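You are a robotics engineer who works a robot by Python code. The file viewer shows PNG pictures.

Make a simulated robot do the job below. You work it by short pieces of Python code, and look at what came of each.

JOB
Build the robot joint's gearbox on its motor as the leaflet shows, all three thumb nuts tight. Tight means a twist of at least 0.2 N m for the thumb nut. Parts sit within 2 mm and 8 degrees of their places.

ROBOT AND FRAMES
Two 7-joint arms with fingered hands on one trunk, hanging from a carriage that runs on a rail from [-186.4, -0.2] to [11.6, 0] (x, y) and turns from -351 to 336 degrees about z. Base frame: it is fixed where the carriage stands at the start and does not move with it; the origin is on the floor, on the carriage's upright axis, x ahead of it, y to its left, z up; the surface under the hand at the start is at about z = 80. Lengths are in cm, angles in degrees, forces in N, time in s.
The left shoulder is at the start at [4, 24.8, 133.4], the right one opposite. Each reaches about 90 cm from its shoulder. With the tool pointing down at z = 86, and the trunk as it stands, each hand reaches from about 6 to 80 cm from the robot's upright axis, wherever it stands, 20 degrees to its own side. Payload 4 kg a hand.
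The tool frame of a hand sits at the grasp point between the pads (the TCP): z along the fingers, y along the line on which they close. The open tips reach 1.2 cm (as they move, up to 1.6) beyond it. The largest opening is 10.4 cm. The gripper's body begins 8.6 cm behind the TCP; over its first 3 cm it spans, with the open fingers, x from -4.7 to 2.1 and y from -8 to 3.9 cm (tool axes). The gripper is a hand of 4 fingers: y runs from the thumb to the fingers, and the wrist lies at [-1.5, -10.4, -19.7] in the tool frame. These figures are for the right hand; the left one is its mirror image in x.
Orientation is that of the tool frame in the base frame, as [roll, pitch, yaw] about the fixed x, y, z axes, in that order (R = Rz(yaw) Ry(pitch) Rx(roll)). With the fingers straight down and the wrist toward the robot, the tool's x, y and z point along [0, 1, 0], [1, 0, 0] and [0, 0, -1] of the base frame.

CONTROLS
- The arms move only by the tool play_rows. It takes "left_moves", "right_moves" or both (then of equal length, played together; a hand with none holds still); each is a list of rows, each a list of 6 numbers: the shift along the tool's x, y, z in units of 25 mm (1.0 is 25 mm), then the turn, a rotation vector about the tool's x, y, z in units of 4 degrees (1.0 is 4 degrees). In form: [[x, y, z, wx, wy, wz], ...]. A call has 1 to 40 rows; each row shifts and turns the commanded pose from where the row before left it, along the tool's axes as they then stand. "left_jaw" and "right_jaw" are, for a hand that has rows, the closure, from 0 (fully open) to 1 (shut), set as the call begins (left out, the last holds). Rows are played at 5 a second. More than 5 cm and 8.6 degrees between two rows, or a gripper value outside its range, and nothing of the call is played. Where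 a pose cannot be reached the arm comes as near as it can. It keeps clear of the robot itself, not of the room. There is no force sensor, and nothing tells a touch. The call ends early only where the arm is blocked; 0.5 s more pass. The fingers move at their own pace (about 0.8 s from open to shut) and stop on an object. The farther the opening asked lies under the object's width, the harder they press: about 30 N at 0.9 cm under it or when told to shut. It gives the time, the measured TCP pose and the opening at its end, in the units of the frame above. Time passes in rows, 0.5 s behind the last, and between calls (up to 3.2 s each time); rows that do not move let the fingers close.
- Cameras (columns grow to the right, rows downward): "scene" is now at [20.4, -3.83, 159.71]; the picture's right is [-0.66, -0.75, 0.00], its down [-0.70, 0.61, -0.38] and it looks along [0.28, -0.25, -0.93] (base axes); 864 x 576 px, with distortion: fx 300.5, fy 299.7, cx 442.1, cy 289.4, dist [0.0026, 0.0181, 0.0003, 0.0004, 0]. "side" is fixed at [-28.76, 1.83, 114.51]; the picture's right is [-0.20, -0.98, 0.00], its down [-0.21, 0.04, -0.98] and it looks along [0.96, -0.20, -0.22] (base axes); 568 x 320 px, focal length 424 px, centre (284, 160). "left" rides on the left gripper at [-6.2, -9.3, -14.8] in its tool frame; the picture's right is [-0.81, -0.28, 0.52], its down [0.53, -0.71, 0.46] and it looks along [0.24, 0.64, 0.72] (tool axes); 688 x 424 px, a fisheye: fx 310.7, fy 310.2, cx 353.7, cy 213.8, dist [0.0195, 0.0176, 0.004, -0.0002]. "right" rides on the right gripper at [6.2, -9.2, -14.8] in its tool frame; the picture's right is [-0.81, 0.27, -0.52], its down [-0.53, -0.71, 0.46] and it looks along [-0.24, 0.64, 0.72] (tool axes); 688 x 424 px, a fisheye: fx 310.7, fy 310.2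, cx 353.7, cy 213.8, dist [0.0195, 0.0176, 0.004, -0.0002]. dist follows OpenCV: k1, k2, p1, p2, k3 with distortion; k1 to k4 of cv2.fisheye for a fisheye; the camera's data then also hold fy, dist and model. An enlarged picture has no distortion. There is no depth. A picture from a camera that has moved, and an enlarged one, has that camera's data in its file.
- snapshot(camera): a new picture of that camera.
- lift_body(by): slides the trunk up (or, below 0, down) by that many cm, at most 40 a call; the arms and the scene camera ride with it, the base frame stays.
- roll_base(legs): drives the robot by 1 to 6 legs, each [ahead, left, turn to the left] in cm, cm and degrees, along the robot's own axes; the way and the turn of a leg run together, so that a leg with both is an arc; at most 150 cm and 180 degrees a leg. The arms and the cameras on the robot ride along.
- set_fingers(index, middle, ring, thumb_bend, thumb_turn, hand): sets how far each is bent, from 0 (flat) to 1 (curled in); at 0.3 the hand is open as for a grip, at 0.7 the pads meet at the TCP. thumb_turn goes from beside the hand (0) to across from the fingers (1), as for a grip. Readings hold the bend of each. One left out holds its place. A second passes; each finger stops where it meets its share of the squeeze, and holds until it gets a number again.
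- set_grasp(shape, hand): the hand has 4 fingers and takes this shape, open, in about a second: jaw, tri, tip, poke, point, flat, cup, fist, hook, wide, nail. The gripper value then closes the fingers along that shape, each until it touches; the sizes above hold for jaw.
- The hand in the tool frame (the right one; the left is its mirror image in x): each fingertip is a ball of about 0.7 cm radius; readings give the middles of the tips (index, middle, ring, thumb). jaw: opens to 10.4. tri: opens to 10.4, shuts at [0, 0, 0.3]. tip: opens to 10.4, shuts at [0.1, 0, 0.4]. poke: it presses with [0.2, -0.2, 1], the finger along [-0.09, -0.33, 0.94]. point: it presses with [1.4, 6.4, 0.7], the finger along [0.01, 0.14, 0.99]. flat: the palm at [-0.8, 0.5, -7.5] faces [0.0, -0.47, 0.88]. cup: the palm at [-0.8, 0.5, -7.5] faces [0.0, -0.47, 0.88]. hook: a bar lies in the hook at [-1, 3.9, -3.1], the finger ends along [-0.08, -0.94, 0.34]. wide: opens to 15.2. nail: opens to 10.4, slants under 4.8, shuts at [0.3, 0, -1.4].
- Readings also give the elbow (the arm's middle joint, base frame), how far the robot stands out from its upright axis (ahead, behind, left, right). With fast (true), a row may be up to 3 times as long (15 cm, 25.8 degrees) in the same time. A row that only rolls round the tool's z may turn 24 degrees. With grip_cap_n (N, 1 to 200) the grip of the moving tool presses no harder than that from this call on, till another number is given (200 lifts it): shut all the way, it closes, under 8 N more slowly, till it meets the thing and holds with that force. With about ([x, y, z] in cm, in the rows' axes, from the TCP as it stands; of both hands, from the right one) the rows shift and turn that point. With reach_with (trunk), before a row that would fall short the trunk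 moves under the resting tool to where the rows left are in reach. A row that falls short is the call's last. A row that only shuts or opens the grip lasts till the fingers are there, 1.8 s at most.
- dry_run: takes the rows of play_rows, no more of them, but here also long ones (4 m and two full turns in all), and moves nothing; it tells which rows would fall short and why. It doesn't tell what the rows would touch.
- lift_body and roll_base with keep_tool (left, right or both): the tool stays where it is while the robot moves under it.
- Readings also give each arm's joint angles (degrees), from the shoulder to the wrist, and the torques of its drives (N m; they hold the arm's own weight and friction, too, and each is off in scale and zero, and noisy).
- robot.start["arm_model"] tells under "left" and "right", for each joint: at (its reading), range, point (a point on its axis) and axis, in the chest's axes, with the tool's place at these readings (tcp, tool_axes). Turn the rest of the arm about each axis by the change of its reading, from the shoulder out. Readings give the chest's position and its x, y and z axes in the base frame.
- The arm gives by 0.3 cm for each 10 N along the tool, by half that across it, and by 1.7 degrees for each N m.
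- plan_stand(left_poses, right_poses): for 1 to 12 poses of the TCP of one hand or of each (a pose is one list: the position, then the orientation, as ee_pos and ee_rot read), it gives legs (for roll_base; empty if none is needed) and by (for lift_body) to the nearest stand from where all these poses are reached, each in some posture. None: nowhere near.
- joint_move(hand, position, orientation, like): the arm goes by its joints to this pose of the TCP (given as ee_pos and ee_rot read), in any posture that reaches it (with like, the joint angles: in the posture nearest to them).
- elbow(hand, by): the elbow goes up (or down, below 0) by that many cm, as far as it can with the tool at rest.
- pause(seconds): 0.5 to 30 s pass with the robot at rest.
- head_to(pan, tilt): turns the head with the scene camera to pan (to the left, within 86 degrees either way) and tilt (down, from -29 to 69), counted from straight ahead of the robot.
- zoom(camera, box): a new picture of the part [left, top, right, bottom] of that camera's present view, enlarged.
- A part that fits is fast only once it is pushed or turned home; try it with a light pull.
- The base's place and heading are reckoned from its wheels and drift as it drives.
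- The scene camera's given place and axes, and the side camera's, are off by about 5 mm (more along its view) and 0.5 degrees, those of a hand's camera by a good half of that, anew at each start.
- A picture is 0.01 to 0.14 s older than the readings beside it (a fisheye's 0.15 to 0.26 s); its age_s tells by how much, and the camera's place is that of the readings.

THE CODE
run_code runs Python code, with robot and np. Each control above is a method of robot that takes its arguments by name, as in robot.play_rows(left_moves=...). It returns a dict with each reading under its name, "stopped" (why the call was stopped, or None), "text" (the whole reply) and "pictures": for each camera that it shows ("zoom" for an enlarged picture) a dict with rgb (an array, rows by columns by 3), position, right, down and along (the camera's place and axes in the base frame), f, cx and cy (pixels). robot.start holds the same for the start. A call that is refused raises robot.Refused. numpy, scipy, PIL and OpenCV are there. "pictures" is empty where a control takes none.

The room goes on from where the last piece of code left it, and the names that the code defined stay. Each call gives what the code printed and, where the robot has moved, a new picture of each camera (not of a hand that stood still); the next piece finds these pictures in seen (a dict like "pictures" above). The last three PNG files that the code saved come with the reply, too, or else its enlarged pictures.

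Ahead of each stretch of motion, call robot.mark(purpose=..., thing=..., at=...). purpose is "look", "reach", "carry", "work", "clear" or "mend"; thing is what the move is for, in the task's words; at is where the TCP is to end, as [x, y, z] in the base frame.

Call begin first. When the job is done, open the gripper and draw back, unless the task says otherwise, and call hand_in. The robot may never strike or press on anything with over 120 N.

Request:
begin()

```text
The code runs in /workdir/runs/start0.
clock: 0.0
left_ee_pos: [45.69, 5.03, 112.68]
left_ee_rot: [-179.9, 0.0, 90.1]
left_gripper_width: 10.37
left_shape: jaw
left_bend: [0.3, 0.3, 0.3, 0.3, 0.97]
left_fingertips: [[-0.5, 5.77, 0.32], [1.12, 5.93, 0.4], [2.8, 6.05, -0.02], [-0.06, -5.92, 0.16]]
left_joint angles: [22.2, -4.9, -31.0, 126.0, -12.9, -115.1, 23.7]
left_joint torques: [11.15, -5.0, -0.29, 6.33, -0.21, 0.65, 0.02]
left_elbow: [18.54, 20.5, 104.78]
right_ee_pos: [41.42, -29.63, 118.15]
right_ee_rot: [180.0, 0.0, 90.0]
right_gripper_width: 10.36
right_shape: jaw
right_bend: [0.3, 0.3, 0.3, 0.3, 0.97]
right_fingertips: [[0.58, 5.84, 0.26], [-1.13, 5.96, 0.32], [-2.81, 5.89, -0.03], [0.05, -5.89, 0.16]]
right_joint angles: [16.7, 82.6, -5.5, 141.8, 65.0, -80.0, 53.0]
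right_joint torques: [6.47, 9.25, 7.99, -1.06, -0.38, 0.49, -0.01]
right_elbow: [8.1, -56.93, 130.29]
trunk travel left (down, up): [-45.6, 30.7]
robot x, y, heading: [-0.2, -0.06, -0.1]
stands out: [53.3, 9.4, 30.9, 64.4]
chest position: [-0.01, -0.02, 133.43]
chest axes: [[1.0, 0.0, 0.0], [0.0, 1.0, 0.0], [0.0, 0.0, 1.0]]
head pan, tilt: [-41.1, 68.0]
at 0 s; pictures: scene, right, left, side
```

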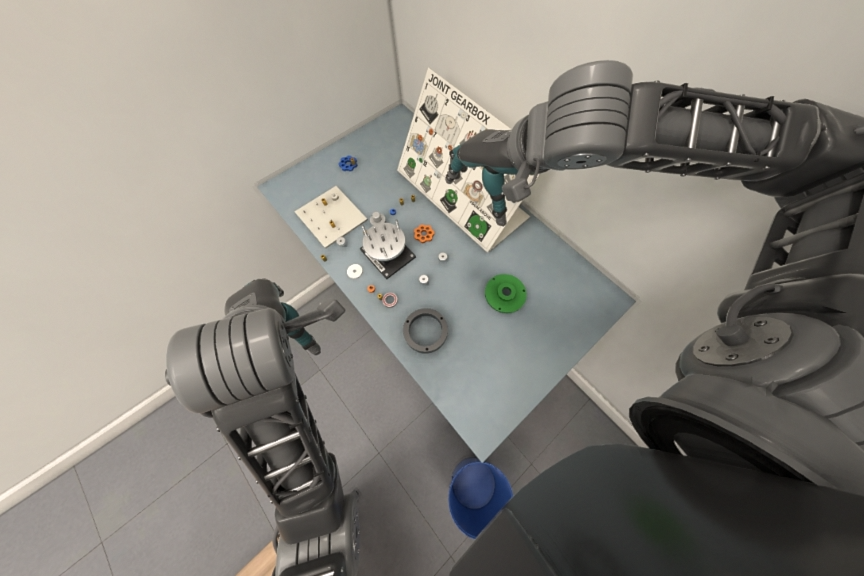

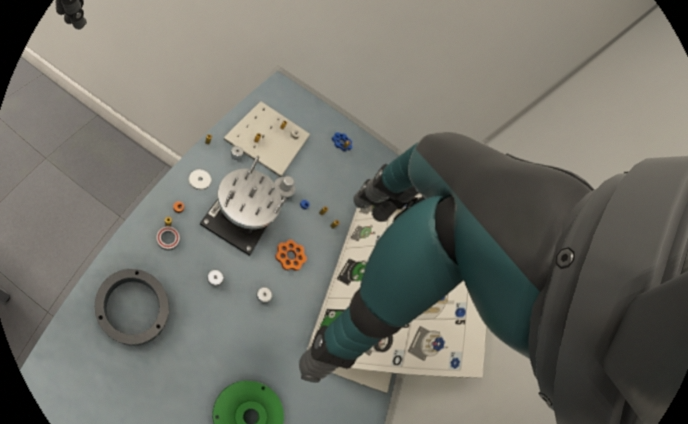

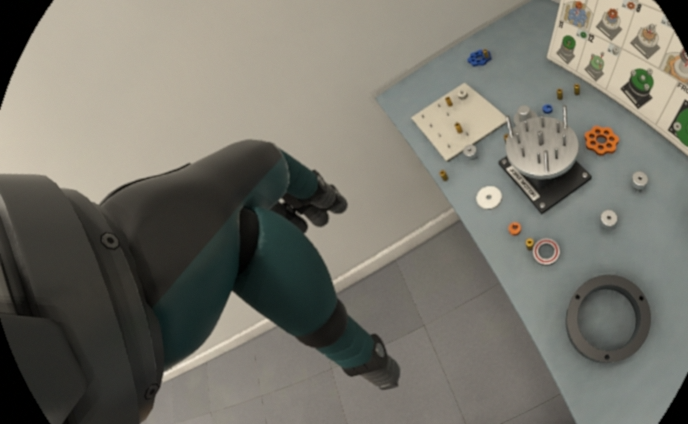

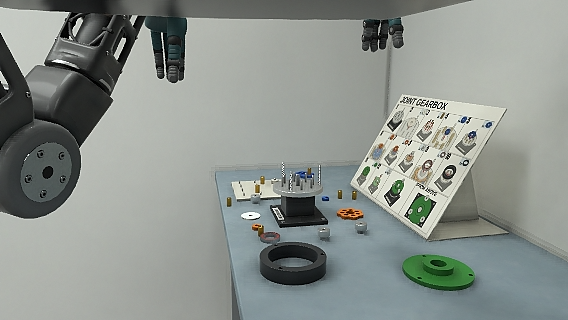

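```python
print(robot.start.keys())
for k,v in robot.start['pictures'].items():
    print(k, {a:(b if a!='rgb' else b.shape) for a,b in v.items()})
z1=robot.zoom(camera='scene', box=[390,60,550,260])
z2=robot.zoom(camera='side', box=[345,85,515,245])
z3=robot.zoom(camera='scene', box=[285,145,465,325])
print(z1['text'])
print({a:(b if a!='rgb' else b.shape) for a,b in z1['pictures']['zoom'].items()})
print(robot.start['arm_model'])
```

```text
dict_keys(['stopped', 'text', 'clock', 'left_ee_pos', 'left_ee_rot', 'left_gripper_width', 'left_shape', 'left_bend', 'left_fingertips', 'left_joint angles', 'left_joint torques', 'left_elbow', 'right_ee_pos', 'right_ee_rot', 'right_gripper_width', 'right_shape', 'right_bend', 'right_fingertips', 'right_joint angles', 'right_joint torques', 'right_elbow', 'trunk travel left (down, up)', 'robot x, y, heading', 'stands out', 'chest position', 'chest axes', 'head pan, tilt', 'pictures', 'arm_model'])
scene {'position': array([ 20.4 ,  -3.83, 159.71]), 'right': array([-0.6578, -0.7532,  0.    ]), 'down': array([-0.6981,  0.6097, -0.3754]), 'along': array([ 0.2827, -0.2469, -0.9269]), 'f': 300.5, 'cx': 442.1, 'cy': 289.4, 'fy': 299.7, 'dist': array([0.0026, 0.0181, 0.0003, 0.0004, 0.    ]), 'model': 'radial', 'age_s': 0.037, 'rgb': (576, 864, 3)}
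right {'position': array([ 32.14, -23.51, 133.01]), 'right': array([ 0.2758, -0.8094,  0.5184]), 'down': array([-0.713 , -0.5341, -0.4544]), 'along': array([ 0.6446, -0.2443, -0.7244]), 'f': 310.7, 'cx': 353.7, 'cy': 213.8, 'fy': 310.2, 'dist': array([ 0.0195,  0.0176,  0.004 , -0.0002]), 'model': 'fisheye', 'age_s': 0.211, 'rgb': (424, 688, 3)}
left {'position': array([ 36.43,  -1.17, 127.56]), 'right': array([-0.2755, -0.8104, -0.5171]), 'down': array([-0.7134,  0.5329, -0.4551]), 'along': array([ 0.6443,  0.2435, -0.725 ]), 'f': 310.7, 'cx': 353.7, 'cy': 213.8, 'fy': 310.2, 'dist': array([ 0.0195,  0.0176,  0.004 , -0.0002]), 'model': 'fisheye', 'age_s': 0.193, 'rgb': (424, 688, 3)}
side {'position': array([-28.76,   1.83, 114.51]), 'right': array([-0.203 , -0.9792,  0.    ]), 'down': array([-0.2142,  0.0444, -0.9758]), 'along': array([ 0.9555, -0.1981, -0.2188]), 'f': 423.7, 'cx': 284.0, 'cy': 160.0, 'age_s': 0.023, 'rgb': (320, 568, 3)}
2.90 times; it has an f, cx and cy of its own
{'position': array([ 20.4 ,  -3.83, 159.71]), 'right': array([-0.6578, -0.7532,  0.    ]), 'down': array([-0.6981,  0.6097, -0.3754]), 'along': array([ 0.2827, -0.2469, -0.9269]), 'f': 870.1, 'cx': 351.3, 'cy': 661.1, 'age_s': 0.037, 'rgb': (576, 864, 3)}
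{'left': {'at': [22.22, -4.93, -30.99, 126.03, -12.93, -115.12, 23.73], 'range': [[-66.0, 170.0], [-23.0, 147.0], [-147.0, 147.0], [2.0, 144.0], [-164.0, 164.0], [-115.0, 115.0], [-172.0, 172.0]], 'point': [[4.0, 17.65, 0.0], [4.0, 24.83, 0.0], [7.67, 23.99, -8.98], [18.62, 20.46, -28.8], [25.53, 15.22, -21.01], [35.25, 6.51, -0.98], [38.56, 6.51, -5.38]], 'axis': [[0.0, -1.0, 0.0], [0.9257, 0.0, 0.3782], [-0.3768, 0.0859, 0.9223], [-0.5045, -0.8541, -0.1265], [-0.4066, 0.3643, -0.8378], [-0.3213, -0.9155, -0.2422], [-0.6018, 0.0, 0.7987]], 'slides': [False, False, False, False, False, False, False], 'tcp': [45.69, 5.01, -20.71], 'tool_axes': [[-0.0001, 1.0, 0.0], [1.0, 0.0001, 0.0], [0.0, 0.0, -1.0]]}, 'right': {'at': [16.69, 82.62, -5.52, 141.78, 64.99, -79.99, 53.04], 'range': [[-66.0, 170.0], [-23.0, 147.0], [-147.0, 147.0], [2.0, 144.0], [-164.0, 164.0], [-115.0, 115.0], [-172.0, 172.0]], 'point': [[4.0, -17.65, 0.0], [4.0, -24.83, 0.0], [4.36, -34.48, -1.2], [8.21, -56.97, -3.39], [17.16, -49.98, -0.72], [30.97, -31.17, 4.47], [34.28, -31.17, 0.08]], 'axis': [[0.0, -1.0, 0.0], [-0.9579, 0.0, -0.2872], [0.0369, -0.9917, -0.1231], [-0.1914, -0.1279, 0.9731], [0.5778, 0.7867, 0.2171], [0.6381, -0.6013, 0.4809], [0.6016, -0.0005, -0.7988]], 'slides': [False, False, False, False, False, False, False], 'tcp': [41.41, -29.68, -15.26], 'tool_axes': [[0.0003, 1.0, -0.0004], [1.0, -0.0003, -0.0002], [-0.0002, -0.0004, -1.0]]}}
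at 0 s; pictures: 002_zoom.png, 003_zoom.png, 004_zoom.png
```

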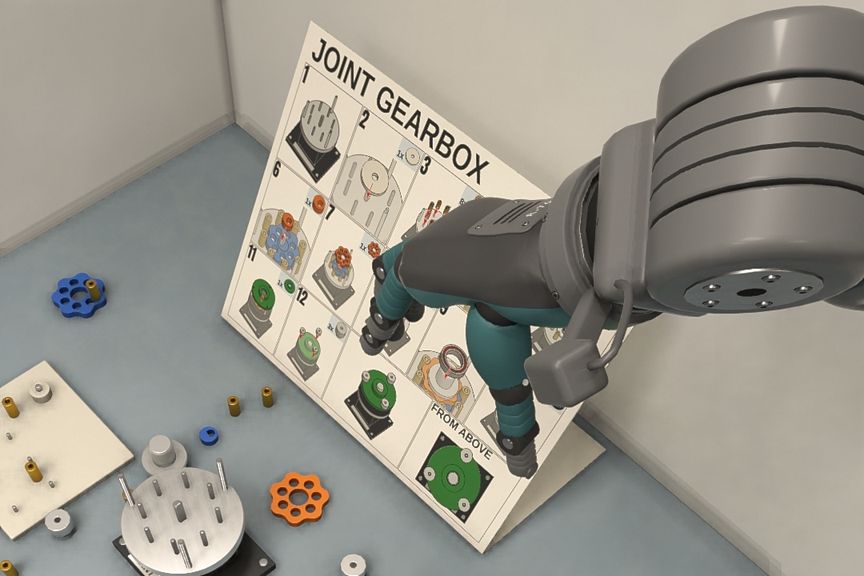

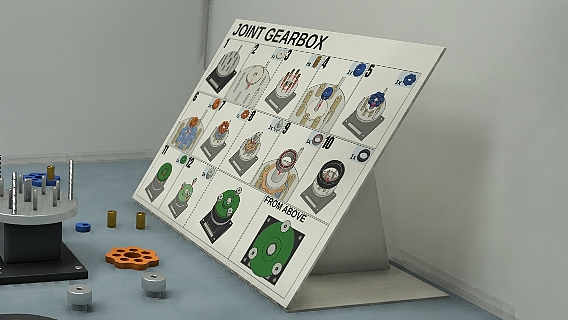

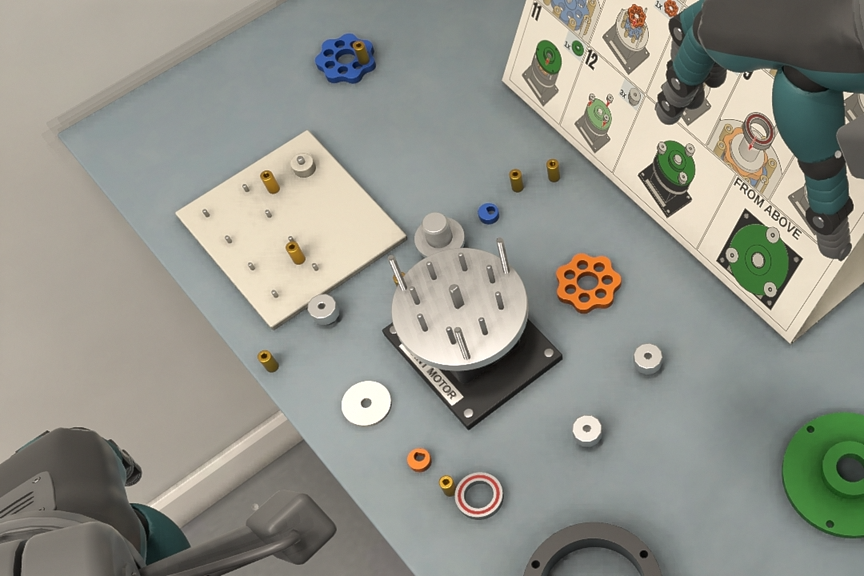

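```python
import cv2
from PIL import Image
def zm(cam, box):
    r=robot.zoom(camera=cam, box=box); return r['pictures']['zoom']
a=zm('side',[370,95,465,148])
b=zm('side',[420,100,515,153])
c=zm('side',[350,130,445,183])
```

```text
at 0 s; pictures: 005_zoom.png, 006_zoom.png, 007_zoom.png
```

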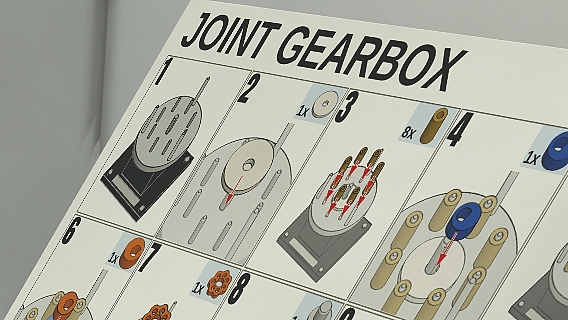

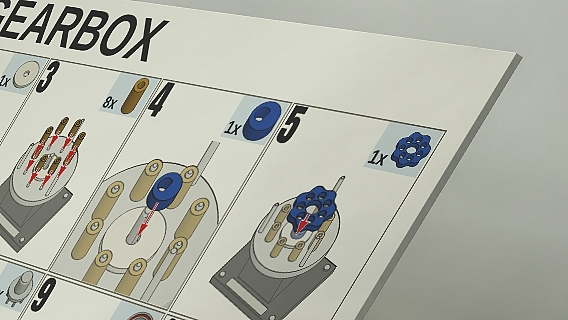

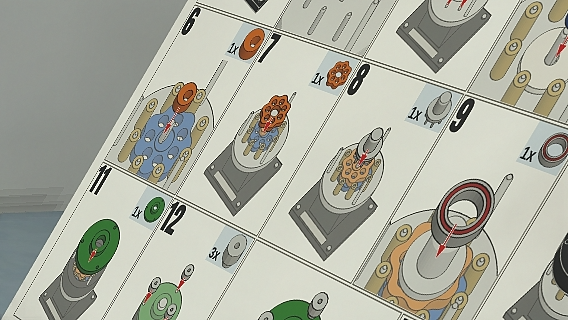

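```python
import os
def mosaic(cam, box, s=6):
    # returns a pinhole picture: (img, f, cx, cy, campose) for the cam's present view
    base=None
    W,H={'scene':(864,576),'side':(568,320),'left':(688,424),'right':(688,424)}[cam]
    w,h=W/s,H/s
    xs=np.arange(box[0],box[2],w*0.85); ys=np.arange(box[1],box[3],h*0.85)
    tiles=[]
    for y in ys:
        for x in xs:
            x0=min(x,W-w); y0=min(y,H-h)
            tiles.append(zm(cam,[int(x0),int(y0),int(x0+w),int(y0+h)]))
    return tiles
tiles=mosaic('side',[345,88,515,245])
print(len(tiles), [(t['f'],t['cx'],t['cy'],t['rgb'].shape) for t in tiles])
def render(tiles,P):
    # P: HxWx3 world points
    out=np.zeros(P.shape[:2]+(3,),np.float32); wsum=np.zeros(P.shape[:2],np.float32)
    for t in tiles:
        d=P-t['position']; z=d@t['along']
        u=(t['f']*(d@t['right'])/z+t['cx']).astype(np.float32); v=(t['f']*(d@t['down'])/z+t['cy']).astype(np.float32)
        H,W=t['rgb'].shape[:2]
        w=np.clip(np.minimum(np.minimum(u,W-1-u),np.minimum(v,H-1-v)),0,30)*(z>0)
        im=cv2.remap(t['rgb'],u,v,cv2.INTER_CUBIC)
        out+=im*w[...,None]; wsum+=w
    return np.clip(out/np.maximum(wsum,1e-6)[...,None],0,255).astype(np.uint8)
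S=robot.start['pictures']['side']
def ray_side(u,v):
    return S['along']+S['right']*(u-S['cx'])/S['f']+S['down']*(v-S['cy'])/S['f']
src=np.float32([[0,0],[1500,0],[1500,1100],[0,1100]])
dst=np.float32([[401,95],[507,107],[427,239],[350,183]])
Hm=cv2.getPerspectiveTransform(src,dst)
gx,gy=np.meshgrid(np.arange(-20,1540),np.arange(-20,1130))
q=np.stack([gx,gy,np.ones_like(gx)],-1)@Hm.T
uu=q[...,0]/q[...,2]; vv=q[...,1]/q[...,2]
P=S['position']+100*(S['along']+S['right']*((uu-S['cx'])/S['f'])[...,None]+S['down']*((vv-S['cy'])/S['f'])[...,None])
im=render(tiles,P)
Image.fromarray(im).save('leaf.png')
```

```text
12 [(2558.4, -368.1, 434.7, (320, 568, 3)), (2533.5, -843.0, 432.0, (320, 568, 3)), (2533.5, -1130.0, 432.0, (320, 568, 3)), (2558.4, -368.1, 163.0, (320, 568, 3)), (2533.5, -843.0, 163.0, (320, 568, 3)), (2533.5, -1130.0, 163.0, (320, 568, 3)), (2511.0, -356.0, -106.7, (320, 568, 3)), (2511.0, -833.0, -106.7, (320, 568, 3)), (2511.0, -1115.0, -106.7, (320, 568, 3)), (2558.4, -368.1, -386.4, (320, 568, 3)), (2533.5, -843.0, -381.1, (320, 568, 3)), (2533.5, -1130.0, -381.1, (320, 568, 3))]
at 0 s; pictures: leaf.png
```

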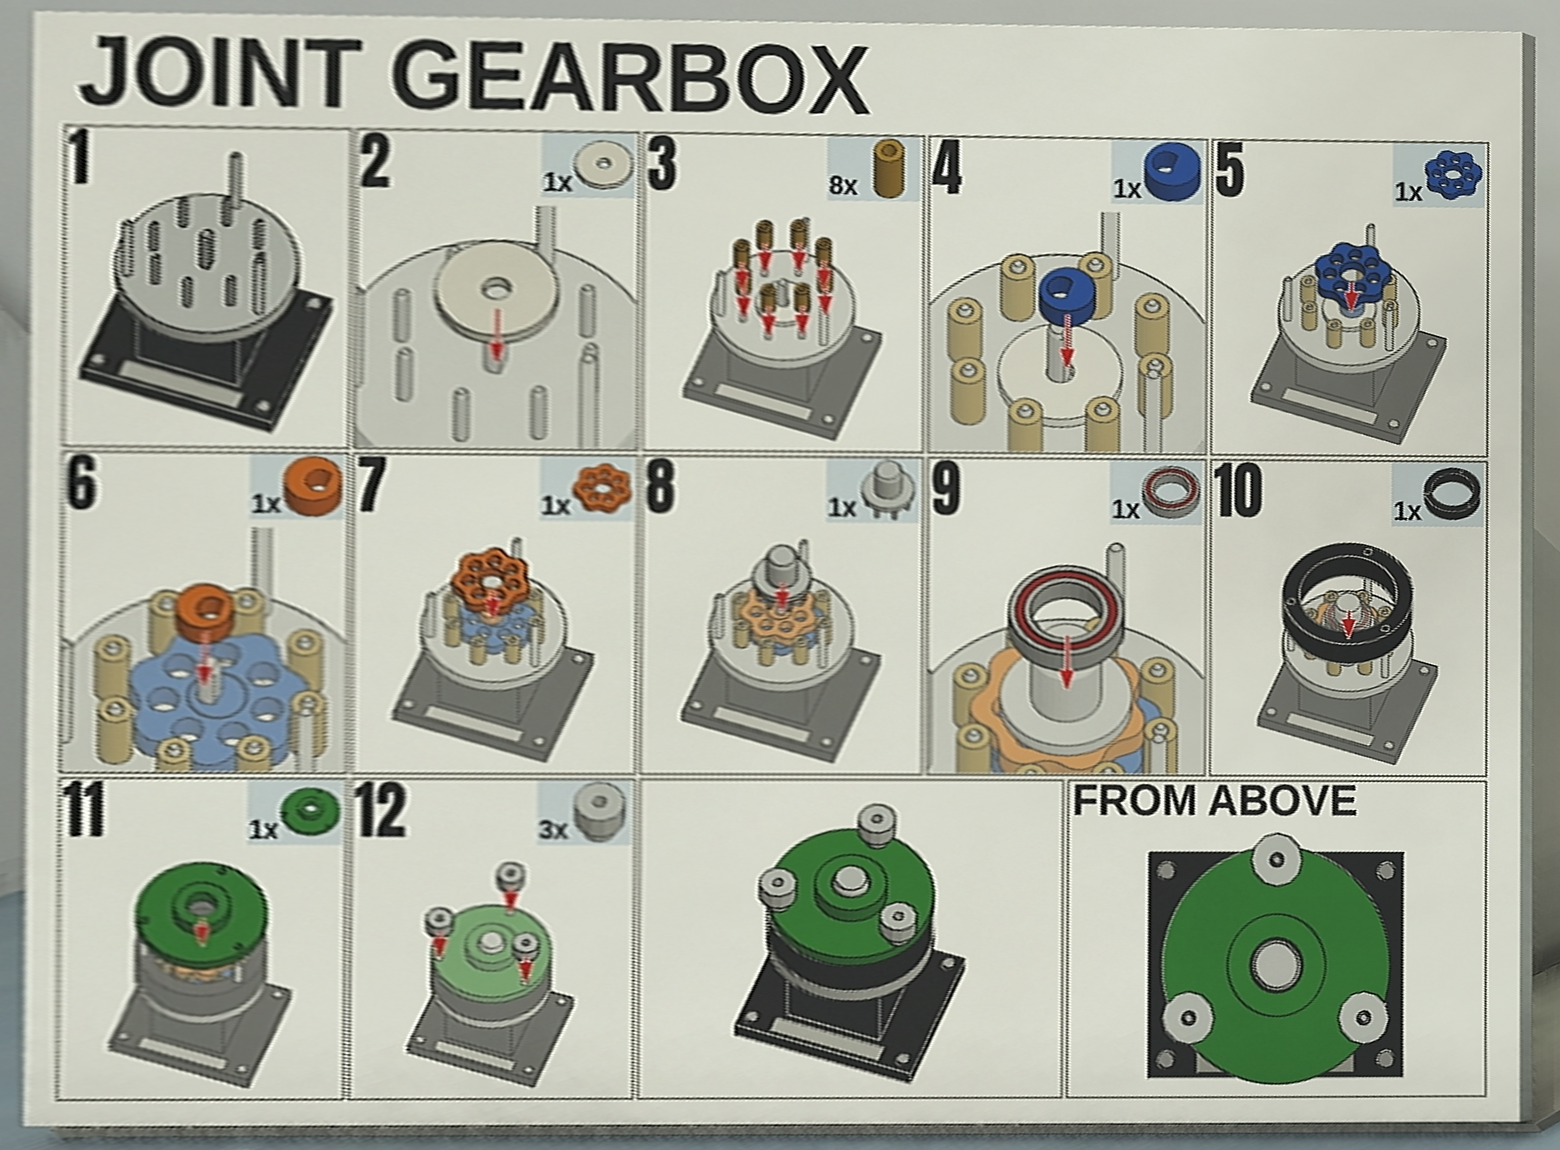

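```python
T={}
T['scene']=mosaic('scene',[280,140,540,370])
print(len(T['scene']))
def virt(tiles, target, f, W=1400,H=1000, up=None):
    pos=tiles[0]['position']; al=np.array(target,float)-pos; al/=np.linalg.norm(al)
    r=tiles[0]['right'] if up is None else np.cross(al,up)
    r=r-al*(r@al); r/=np.linalg.norm(r); d=np.cross(al,r)
    gx,gy=np.meshgrid(np.arange(W),np.arange(H))
    P=pos+100*(al+r*((gx-W/2)/f)[...,None]+d*((gy-H/2)/f)[...,None])
    return dict(rgb=render(tiles,P),position=pos,right=r,down=d,along=al,f=f,cx=W/2,cy=H/2)
def ortho(tiles,z,x0,x1,y0,y1,ppc=25,grid=True):
    # picture up = +x, left = +y
    xs=x1-np.arange(int((x1-x0)*ppc))/ppc; ys=y1-np.arange(int((y1-y0)*ppc))/ppc
    Y,X=np.meshgrid(ys,xs); P=np.stack([X,Y,np.full_like(X,z)],-1)
    im=render(tiles,P).copy()
    if grid:
        st=5 if (x1-x0)>20 else 1
        for x in np.arange(np.ceil(x0/st)*st,x1,st):
            v=int((x1-x)*ppc); cv2.line(im,(0,v),(12,v),(255,0,0),1); cv2.putText(im,'%g'%x,(14,v+4),0,0.45,(255,0,0),1)
        for y in np.arange(np.ceil(y0/st)*st,y1,st):
            u=int((y1-y)*ppc); cv2.line(im,(u,0),(u,12),(255,0,0),1); cv2.putText(im,'%g'%y,(u-10,26),0,0.45,(255,0,0),1)
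    return im
im=ortho(T['scene'],80,20,85,-55,0,ppc=24)
Image.fromarray(im).save('o1.png')
```

```text
9
at 0 s; pictures: o1.png
```

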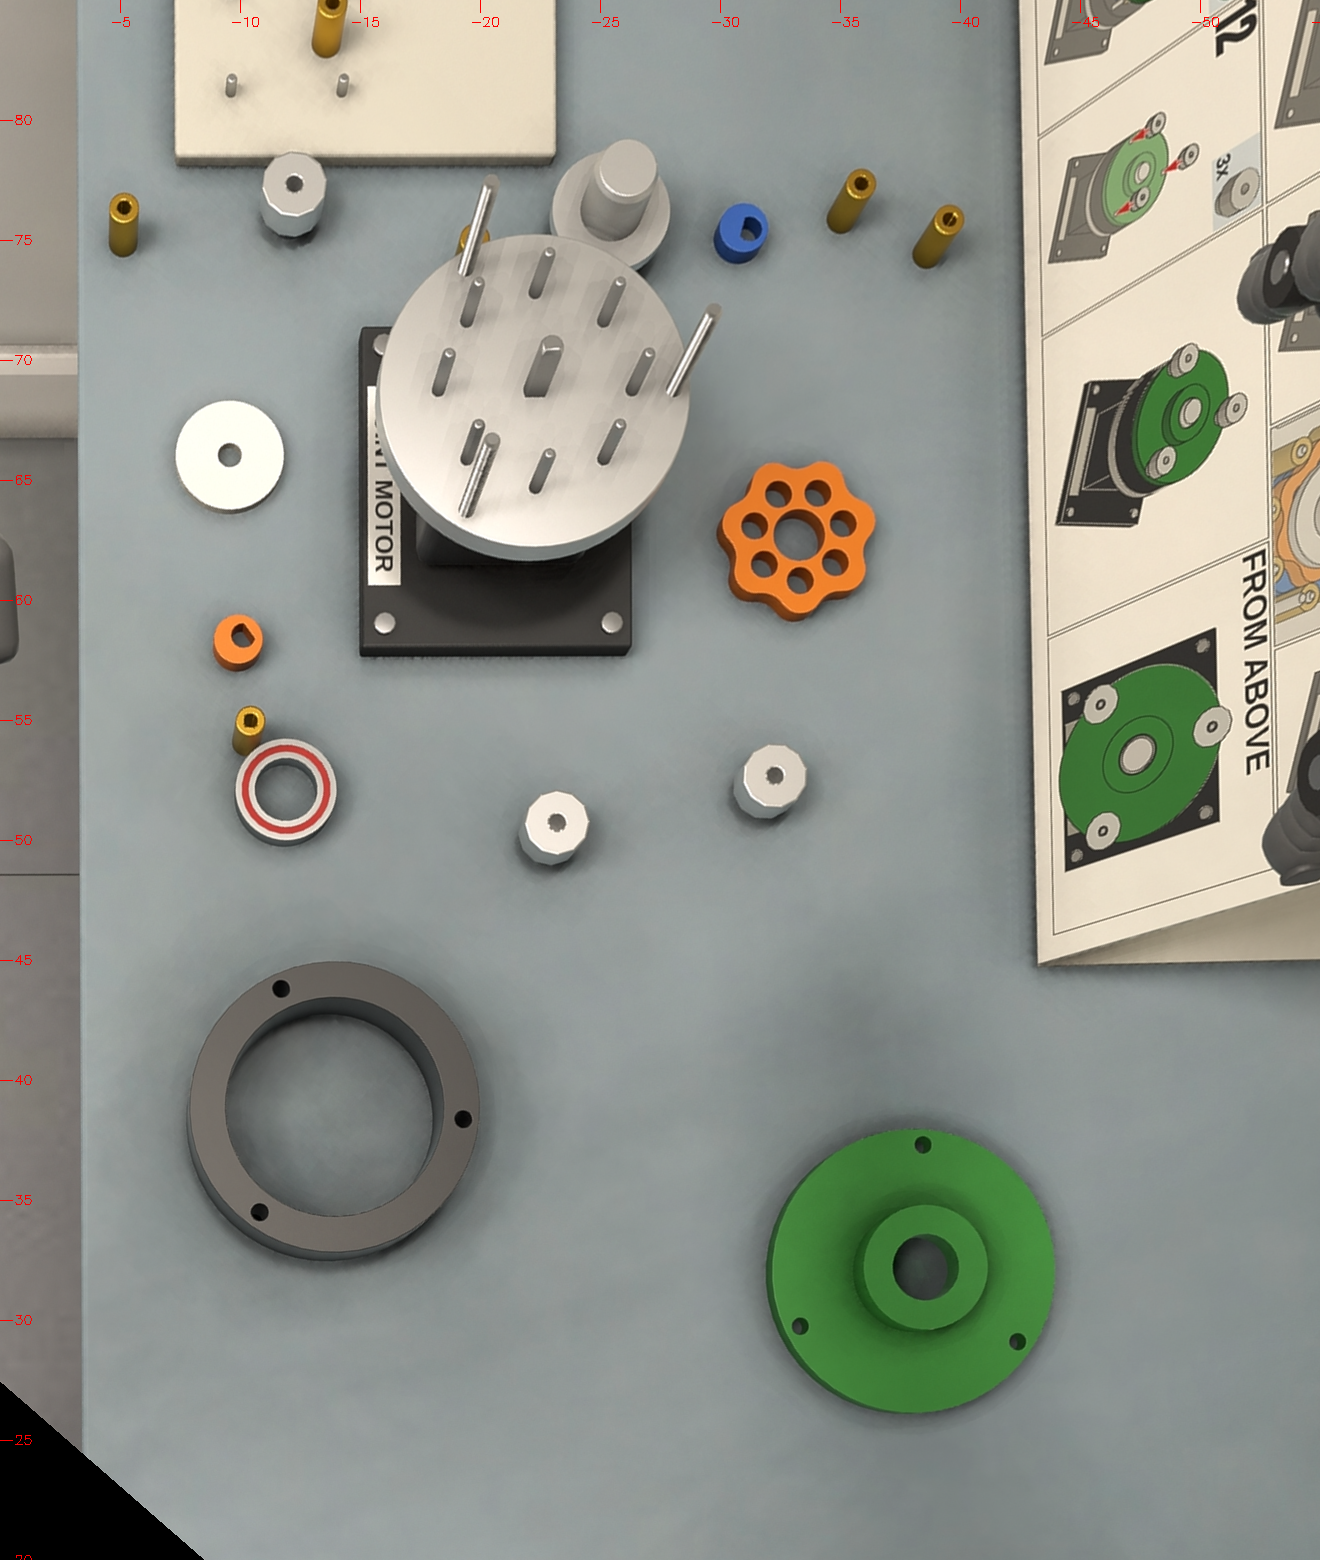

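```python
im=ortho(T['scene'],80,68,113,-45,0,ppc=26)
Image.fromarray(im).save('o2.png')
T['side']=mosaic('side',[215,150,480,300])
v=virt(T['side'],[62,-22,83],2600,W=1500,H=800)
Image.fromarray(v['rgb']).save('o3.png'); VS=v
```

```text
at 0 s; pictures: o2.png, o3.png
```

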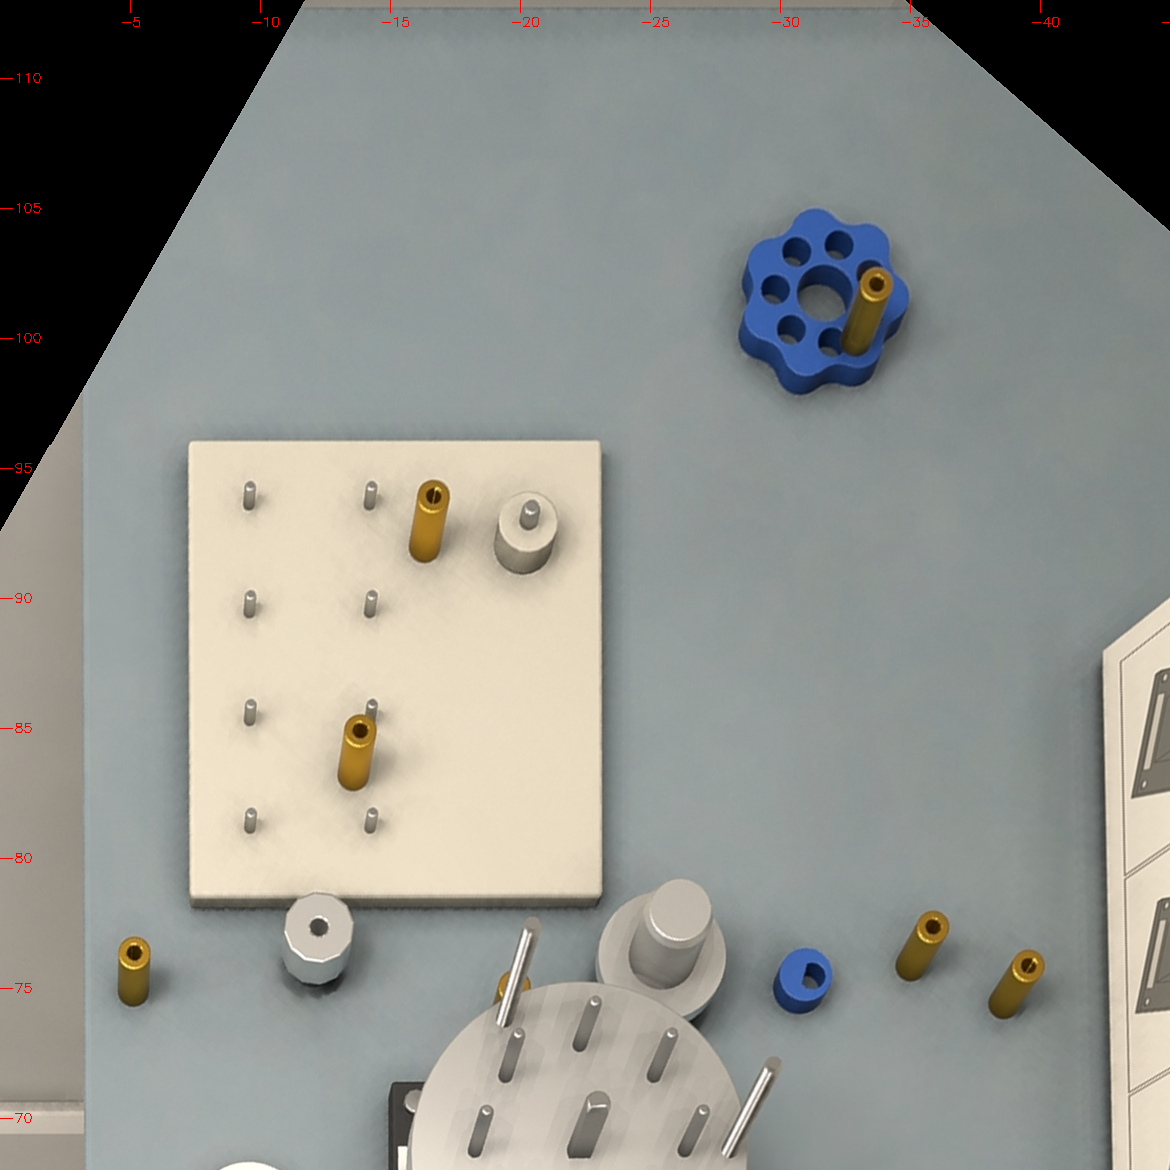

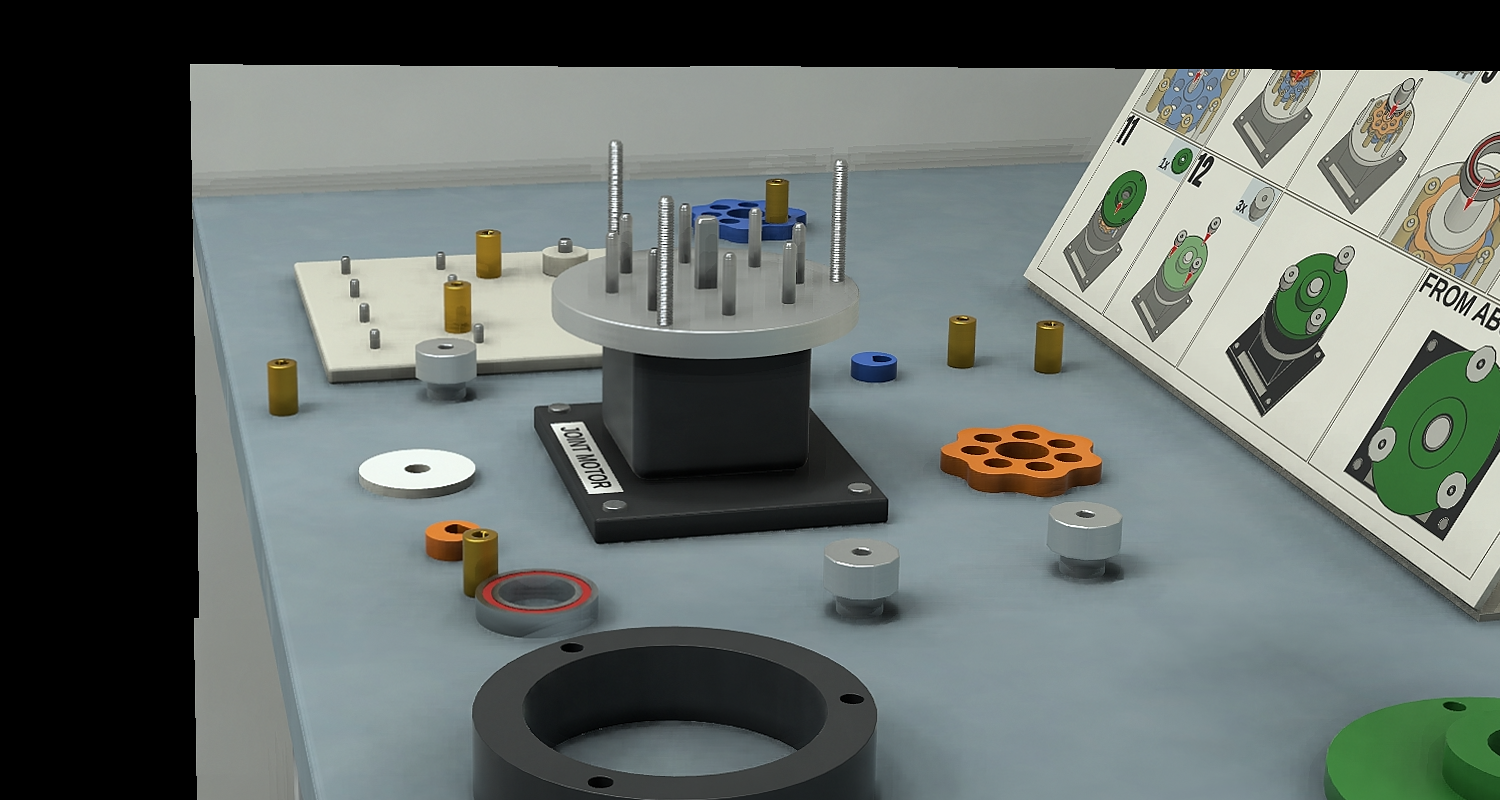

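```python
T['left']=mosaic('left',[410,40,660,365])
T['right']=mosaic('right',[90,95,360,350])
print([(round(t['f']),round(t['cx']),round(t['cy']),t['along'].round(3).tolist()) for t in T['left']][:6])
VL=virt(T['left'],[66,-20,83],2300,W=1400,H=1100,up=np.array([0,0,1.]))
VR=virt(T['right'],[66,-20,83],2300,W=1400,H=1100,up=np.array([0,0,1.]))
Image.fromarray(VL['rgb']).save('o1.png');Image.fromarray(VR['rgb']).save('o2.png')
```

```text
[(1412, -268, 1080, [0.644, 0.244, -0.725]), (951, -528, 917, [0.644, 0.244, -0.725]), (397, -164, 852, [0.644, 0.244, -0.725]), (1529, -282, 778, [0.644, 0.244, -0.725]), (1063, -571, 693, [0.644, 0.244, -0.725]), (741, -624, 630, [0.644, 0.244, -0.725])]
at 0 s; pictures: o1.png, o2.png
```

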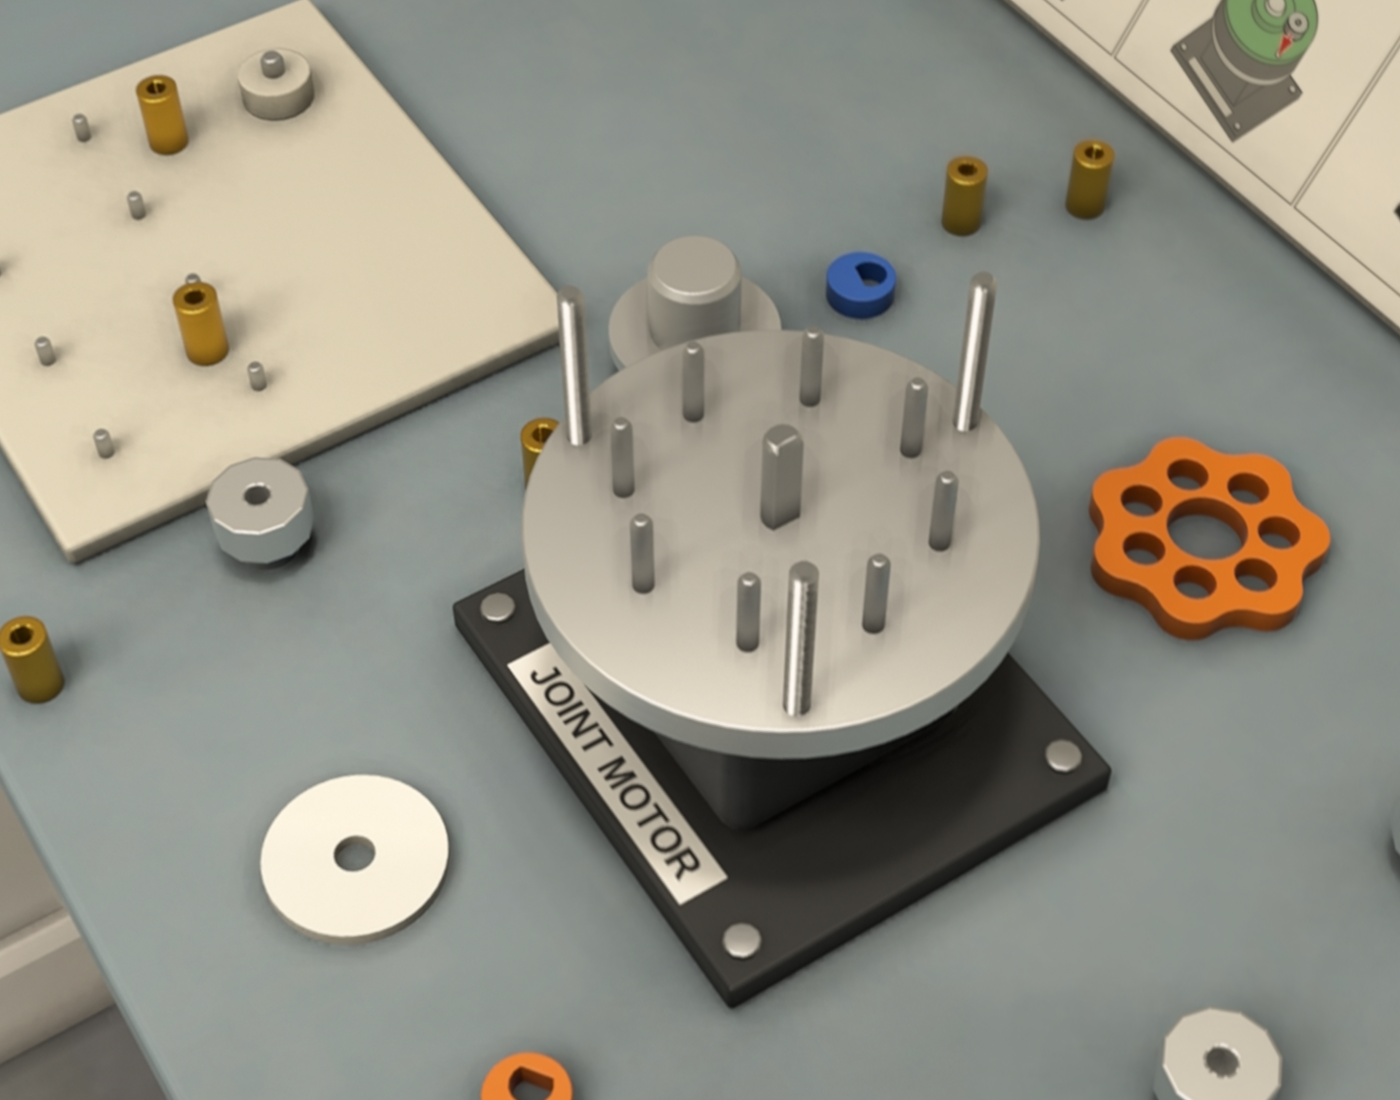

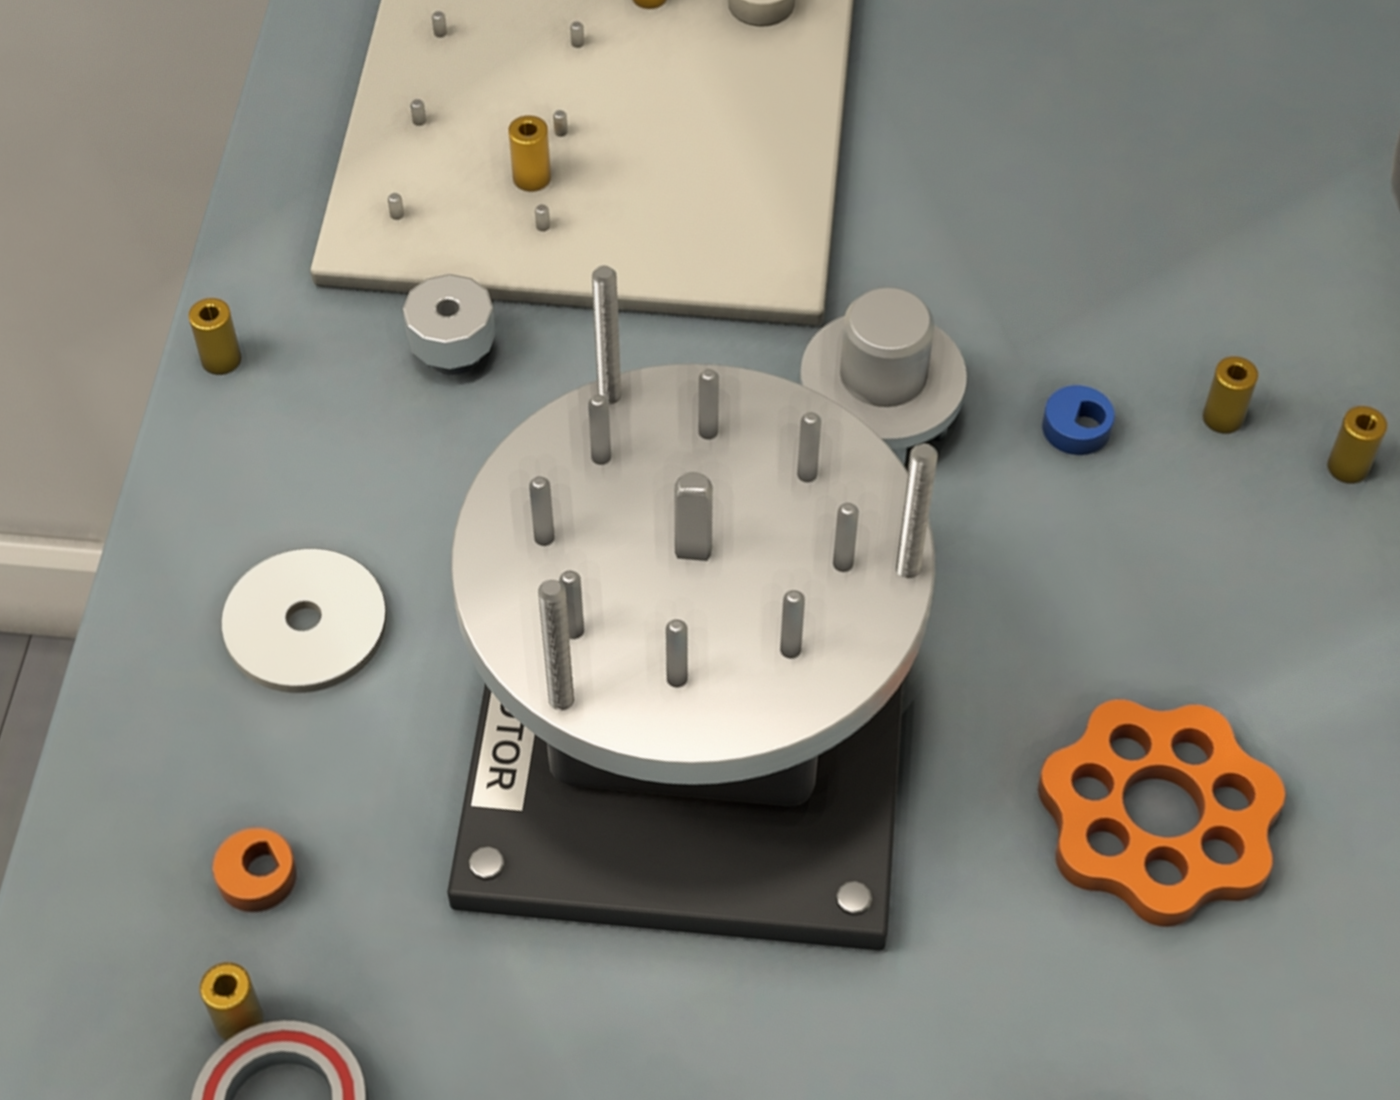

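```python
from scipy.optimize import least_squares
from scipy.spatial.transform import Rotation as Rot
np.set_printoptions(precision=3,suppress=True,linewidth=160)
def pixray(v,u,w):
    d=v['along']+v['right']*(u-v['cx'])/v['f']+v['down']*(w-v['cy'])/v['f']; return d/np.linalg.norm(d)
SC=T['scene'][0]
def oray(u,v,x1,ppc):
    d=np.array([x1-v/ppc,-u/ppc,80.])-SC['position']; return d/np.linalg.norm(d)
o1=dict(p0=(549,251),p315=(621,281),p270=(650,352),p225=(620,423),p180=(549,453),p135=(478,424),p90=(449,352),p45=(479,281),sA=(492,181),sB=(714,310),sC=(493,439),
 washer=(229.5,455),od=(799,534),Re=(123.5,207),Ra=(861.5,183),Rb=(950,219),Rbe=(250.5,720),N1=(294,183),N2=(557,822),N3=(775,775),scNL=(384.5,622),scNR=(611.5,622),
 rh1=(281,988),rh2=(463,1119),rh3=(260,1212),ch1=(923,1144))
o2=dict(Rbf=(433,495),Rbn=(360,730),Rd=(876,284),hub=(680,908))
l=dict(sA=(569,293),sB=(983,279),sC=(804,570),p45=(621,424),p0=(693,348),p315=(813,333),p270=(917,384),p225=(947,477),p180=(878,560),p135=(749,579),p90=(641,520),
 washer=(354.5,853),od=(1207,528),Re=(21,634),Ra=(967,169),Rb=(1094,152),Rbn=(195,296),Rbf=(156,88),N1=(257,494),N2=(1221,1061),scNL=(741,939),scNR=(1063,754),scFL=(497,606),hub=(695,265))
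r=dict(p0=(709,374),p315=(811,417),p270=(848,508),p225=(794,595),p180=(676,625),p135=(570,576),p90=(540,482),p45=(598,400),sA=(604,272),sB=(924,453),sC=(552,588),
 washer=(303.5,615),od=(1163,801),Re=(209,312),Ra=(1237,371),Rb=(1365,421),Rbe=(225,985),Rbn=(528,128),N1=(447.5,307),scNL=(486,861),scNR=(853.5,896),hub=(889,318))
s=dict(sA=(615,141),sB=(842,160),sC=(666,197),p45=(626,213),p0=(684,204),p315=(755,209),p270=(800,224),p225=(790,243),p180=(729,253),p135=(653,248),p90=(612,233),
 washer=(417,468),od=(1021,450),Re=(282,362),Ra=(962,318),Rb=(1049,324),Rbe=(480,534),Rbn=(457,283),Rbf=(488,232),Rd=(777,181),N1=(445,346),N2=(861,551),N3=(1085,514),scNL=(614,505),scNR=(859,488),scFL=(559,407),
 rh1=(571,647),rh2=(851,698),rh3=(600,782),ch1=(1454,706))
obs=[('scene',k,oray(*p,85,24)) for k,p in o1.items()]+[('scene',k,oray(*p,113,26)) for k,p in o2.items()]
obs+=[('left',k,pixray(VL,*p)) for k,p in l.items()]+[('right',k,pixray(VR,*p)) for k,p in r.items()]+[('side',k,pixray(VS,*p)) for k,p in s.items()]
cams=['scene','side','left','right']; cpos={c:T[c][0]['position'] for c in cams}
names=sorted({k for _,k,_ in obs})
def tri(rays):
    A=np.zeros((3,3));b=np.zeros(3)
    for p,d in rays:
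        M=np.eye(3)-np.outer(d,d);A+=M;b+=M@p
    return np.linalg.solve(A,b)
X0=np.array([tri([(cpos[c],d) for c,k,d in obs if k==n]) for n in names])
def res(x):
    X=x[24:].reshape(-1,3); out=[]
    for c,k,d in obs:
        i=cams.index(c); dp=x[6*i:6*i+3]; R=Rot.from_rotvec(x[6*i+3:6*i+6]).as_matrix()
        e=X[names.index(k)]-cpos[c]-dp; e/=np.linalg.norm(e); out+=list(np.cross(e,R@d)/4e-4)
    for i,c in enumerate(cams):
        sc=1 if i<2 else 0.55
        out+=list(x[6*i:6*i+3]/(0.4*sc))+list(x[6*i+3:6*i+6]/(np.radians(0.4)*sc))
    g=lambda n:X[names.index(n)]
    for grp in (['Re','Ra','Rb','Rbe'],['N1','N2','N3'],['p%d'%a for a in range(0,360,45)],['rh1','rh2','rh3'],['scNL','scNR','scFL']):
        zz=np.array([g(n)[2] for n in grp]); out+=list((zz-zz.mean())/0.01)
    return np.array(out)
sol=least_squares(res,np.r_[np.zeros(24),X0.ravel()],loss='soft_l1')
for i,c in enumerate(cams): print(c,sol.x[6*i:6*i+3],np.degrees(sol.x[6*i+3:6*i+6]))
X=dict(zip(names,sol.x[24:].reshape(-1,3)))
for n in names: print(n,X[n])
print(np.sqrt(np.mean(sol.fun**2)))
BA0=sol.x[:24].reshape(4,6).copy()
```

```text
scene [ 0.213  0.271 -0.513] [-0.015  0.608 -0.106]
side [-0.171  0.04   0.015] [-0.253  0.015  0.248]
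left [ 0.087 -0.071  0.036] [ 0.162 -0.095 -0.018]
right [-0.099 -0.012  0.058] [-0.092 -0.143  0.048]
N1 [ 74.607 -11.792  81.908]
N2 [ 49.074 -22.348  81.909]
N3 [ 50.937 -31.121  81.908]
Ra [ 74.604 -34.539  81.9  ]
Rb [ 73.172 -38.076  81.9  ]
Rbe [ 53.171 -10.021  81.9  ]
Rbf [ 89.694 -15.901  82.695]
Rbn [ 81.177 -13.234  82.725]
Rd [ 97.315 -32.08   82.691]
Re [73.689 -4.954 81.9  ]
ch1 [ 36.384 -37.701  80.568]
hub [ 73.586 -24.528  84.205]
od [ 61.241 -32.548  80.583]
p0 [ 66.776 -20.183  89.597]
p135 [ 60.596 -17.638  89.597]
p180 [ 59.547 -20.188  89.597]
p225 [ 60.612 -22.754  89.596]
p270 [ 63.155 -23.808  89.596]
p315 [ 65.709 -22.742  89.595]
p45 [ 65.701 -17.632  89.598]
p90 [ 63.153 -16.582  89.594]
rh1 [ 42.31  -11.188  82.336]
rh2 [ 37.068 -18.484  82.337]
rh3 [ 33.356 -10.337  82.336]
sA [ 67.646 -17.598  92.013]
sB [ 63.146 -25.368  92.008]
sC [ 58.67  -17.633  92.011]
scFL [ 68.806 -15.544  80.926]
scNL [ 57.542 -15.558  80.926]
scNR [ 57.544 -24.813  80.927]
washer [64.746 -9.312 80.19 ]
0.32599029297469306
at 0 s; pictures: none, as the robot has not moved
```

```python
def camR(t): return np.stack([t['right'],t['down'],t['along']],1)
CAL={}
for i,c in enumerate(cams):
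    Rc=camR(T[c][0]); CAL[c]=np.r_[Rc.T@BA0[i,:3],Rc.T@BA0[i,3:]]   # in camera axes
def corr(t,c,cal=None):
    cal=CAL[c] if cal is None else cal
    Rc=camR(t); U,_,Vt=np.linalg.svd(Rc); Rc=U@Vt
    R2=Rc@Rot.from_rotvec(cal[3:]).as_matrix(); o=dict(t)
    o['position']=t['position']+Rc@cal[:3]; o['right'],o['down'],o['along']=R2.T; o['cam']=c
    return o
T0={c:[corr(t,c) for t in T[c]] for c in cams}
def proj(t,P):
    d=np.asarray(P,float)-t['position']; z=d@t['along']
    return np.stack([t['f']*(d@t['right'])/z+t['cx'],t['f']*(d@t['down'])/z+t['cy']],-1)
def oc(tiles,c,half,n=450,label=''):
    ppc=n/(2*half)
    xs=c[0]+half-np.arange(n)/ppc; ys=c[1]+half-np.arange(n)/ppc
    Y,Xx=np.meshgrid(ys,xs); im=render(tiles,np.stack([Xx,Y,np.full_like(Xx,c[2])],-1)).copy()
    cv2.drawMarker(im,(n//2,n//2),(0,255,0),0,10,1); cv2.putText(im,label+' %.0f/cm'%ppc,(5,15),0,0.5,(255,0,0),1)
    return im
def grid(ims,nc):
    ims=list(ims)
    while len(ims)%nc: ims.append(np.zeros_like(ims[0]))
    return np.vstack([np.hstack(ims[i:i+nc]) for i in range(0,len(ims),nc)])
def save(im,n='o1.png'): Image.fromarray(im).save(n)
ims=[]
for lab,c,h in [('bluecam',[73.9,-30.05,80.65],1.5),('orcam',[57.2,-9.7,80.65],1.5),('shaft',[63.16,-20.19,89.9],1.0),('Rb',X['Ra'],1.0)]:
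    for cam in ['scene','left','right']:
        ims.append(oc(T0[cam],c,h,400,lab+' '+cam))
save(grid(ims,3))
```

```text
at 0 s; pictures: o1.png
```

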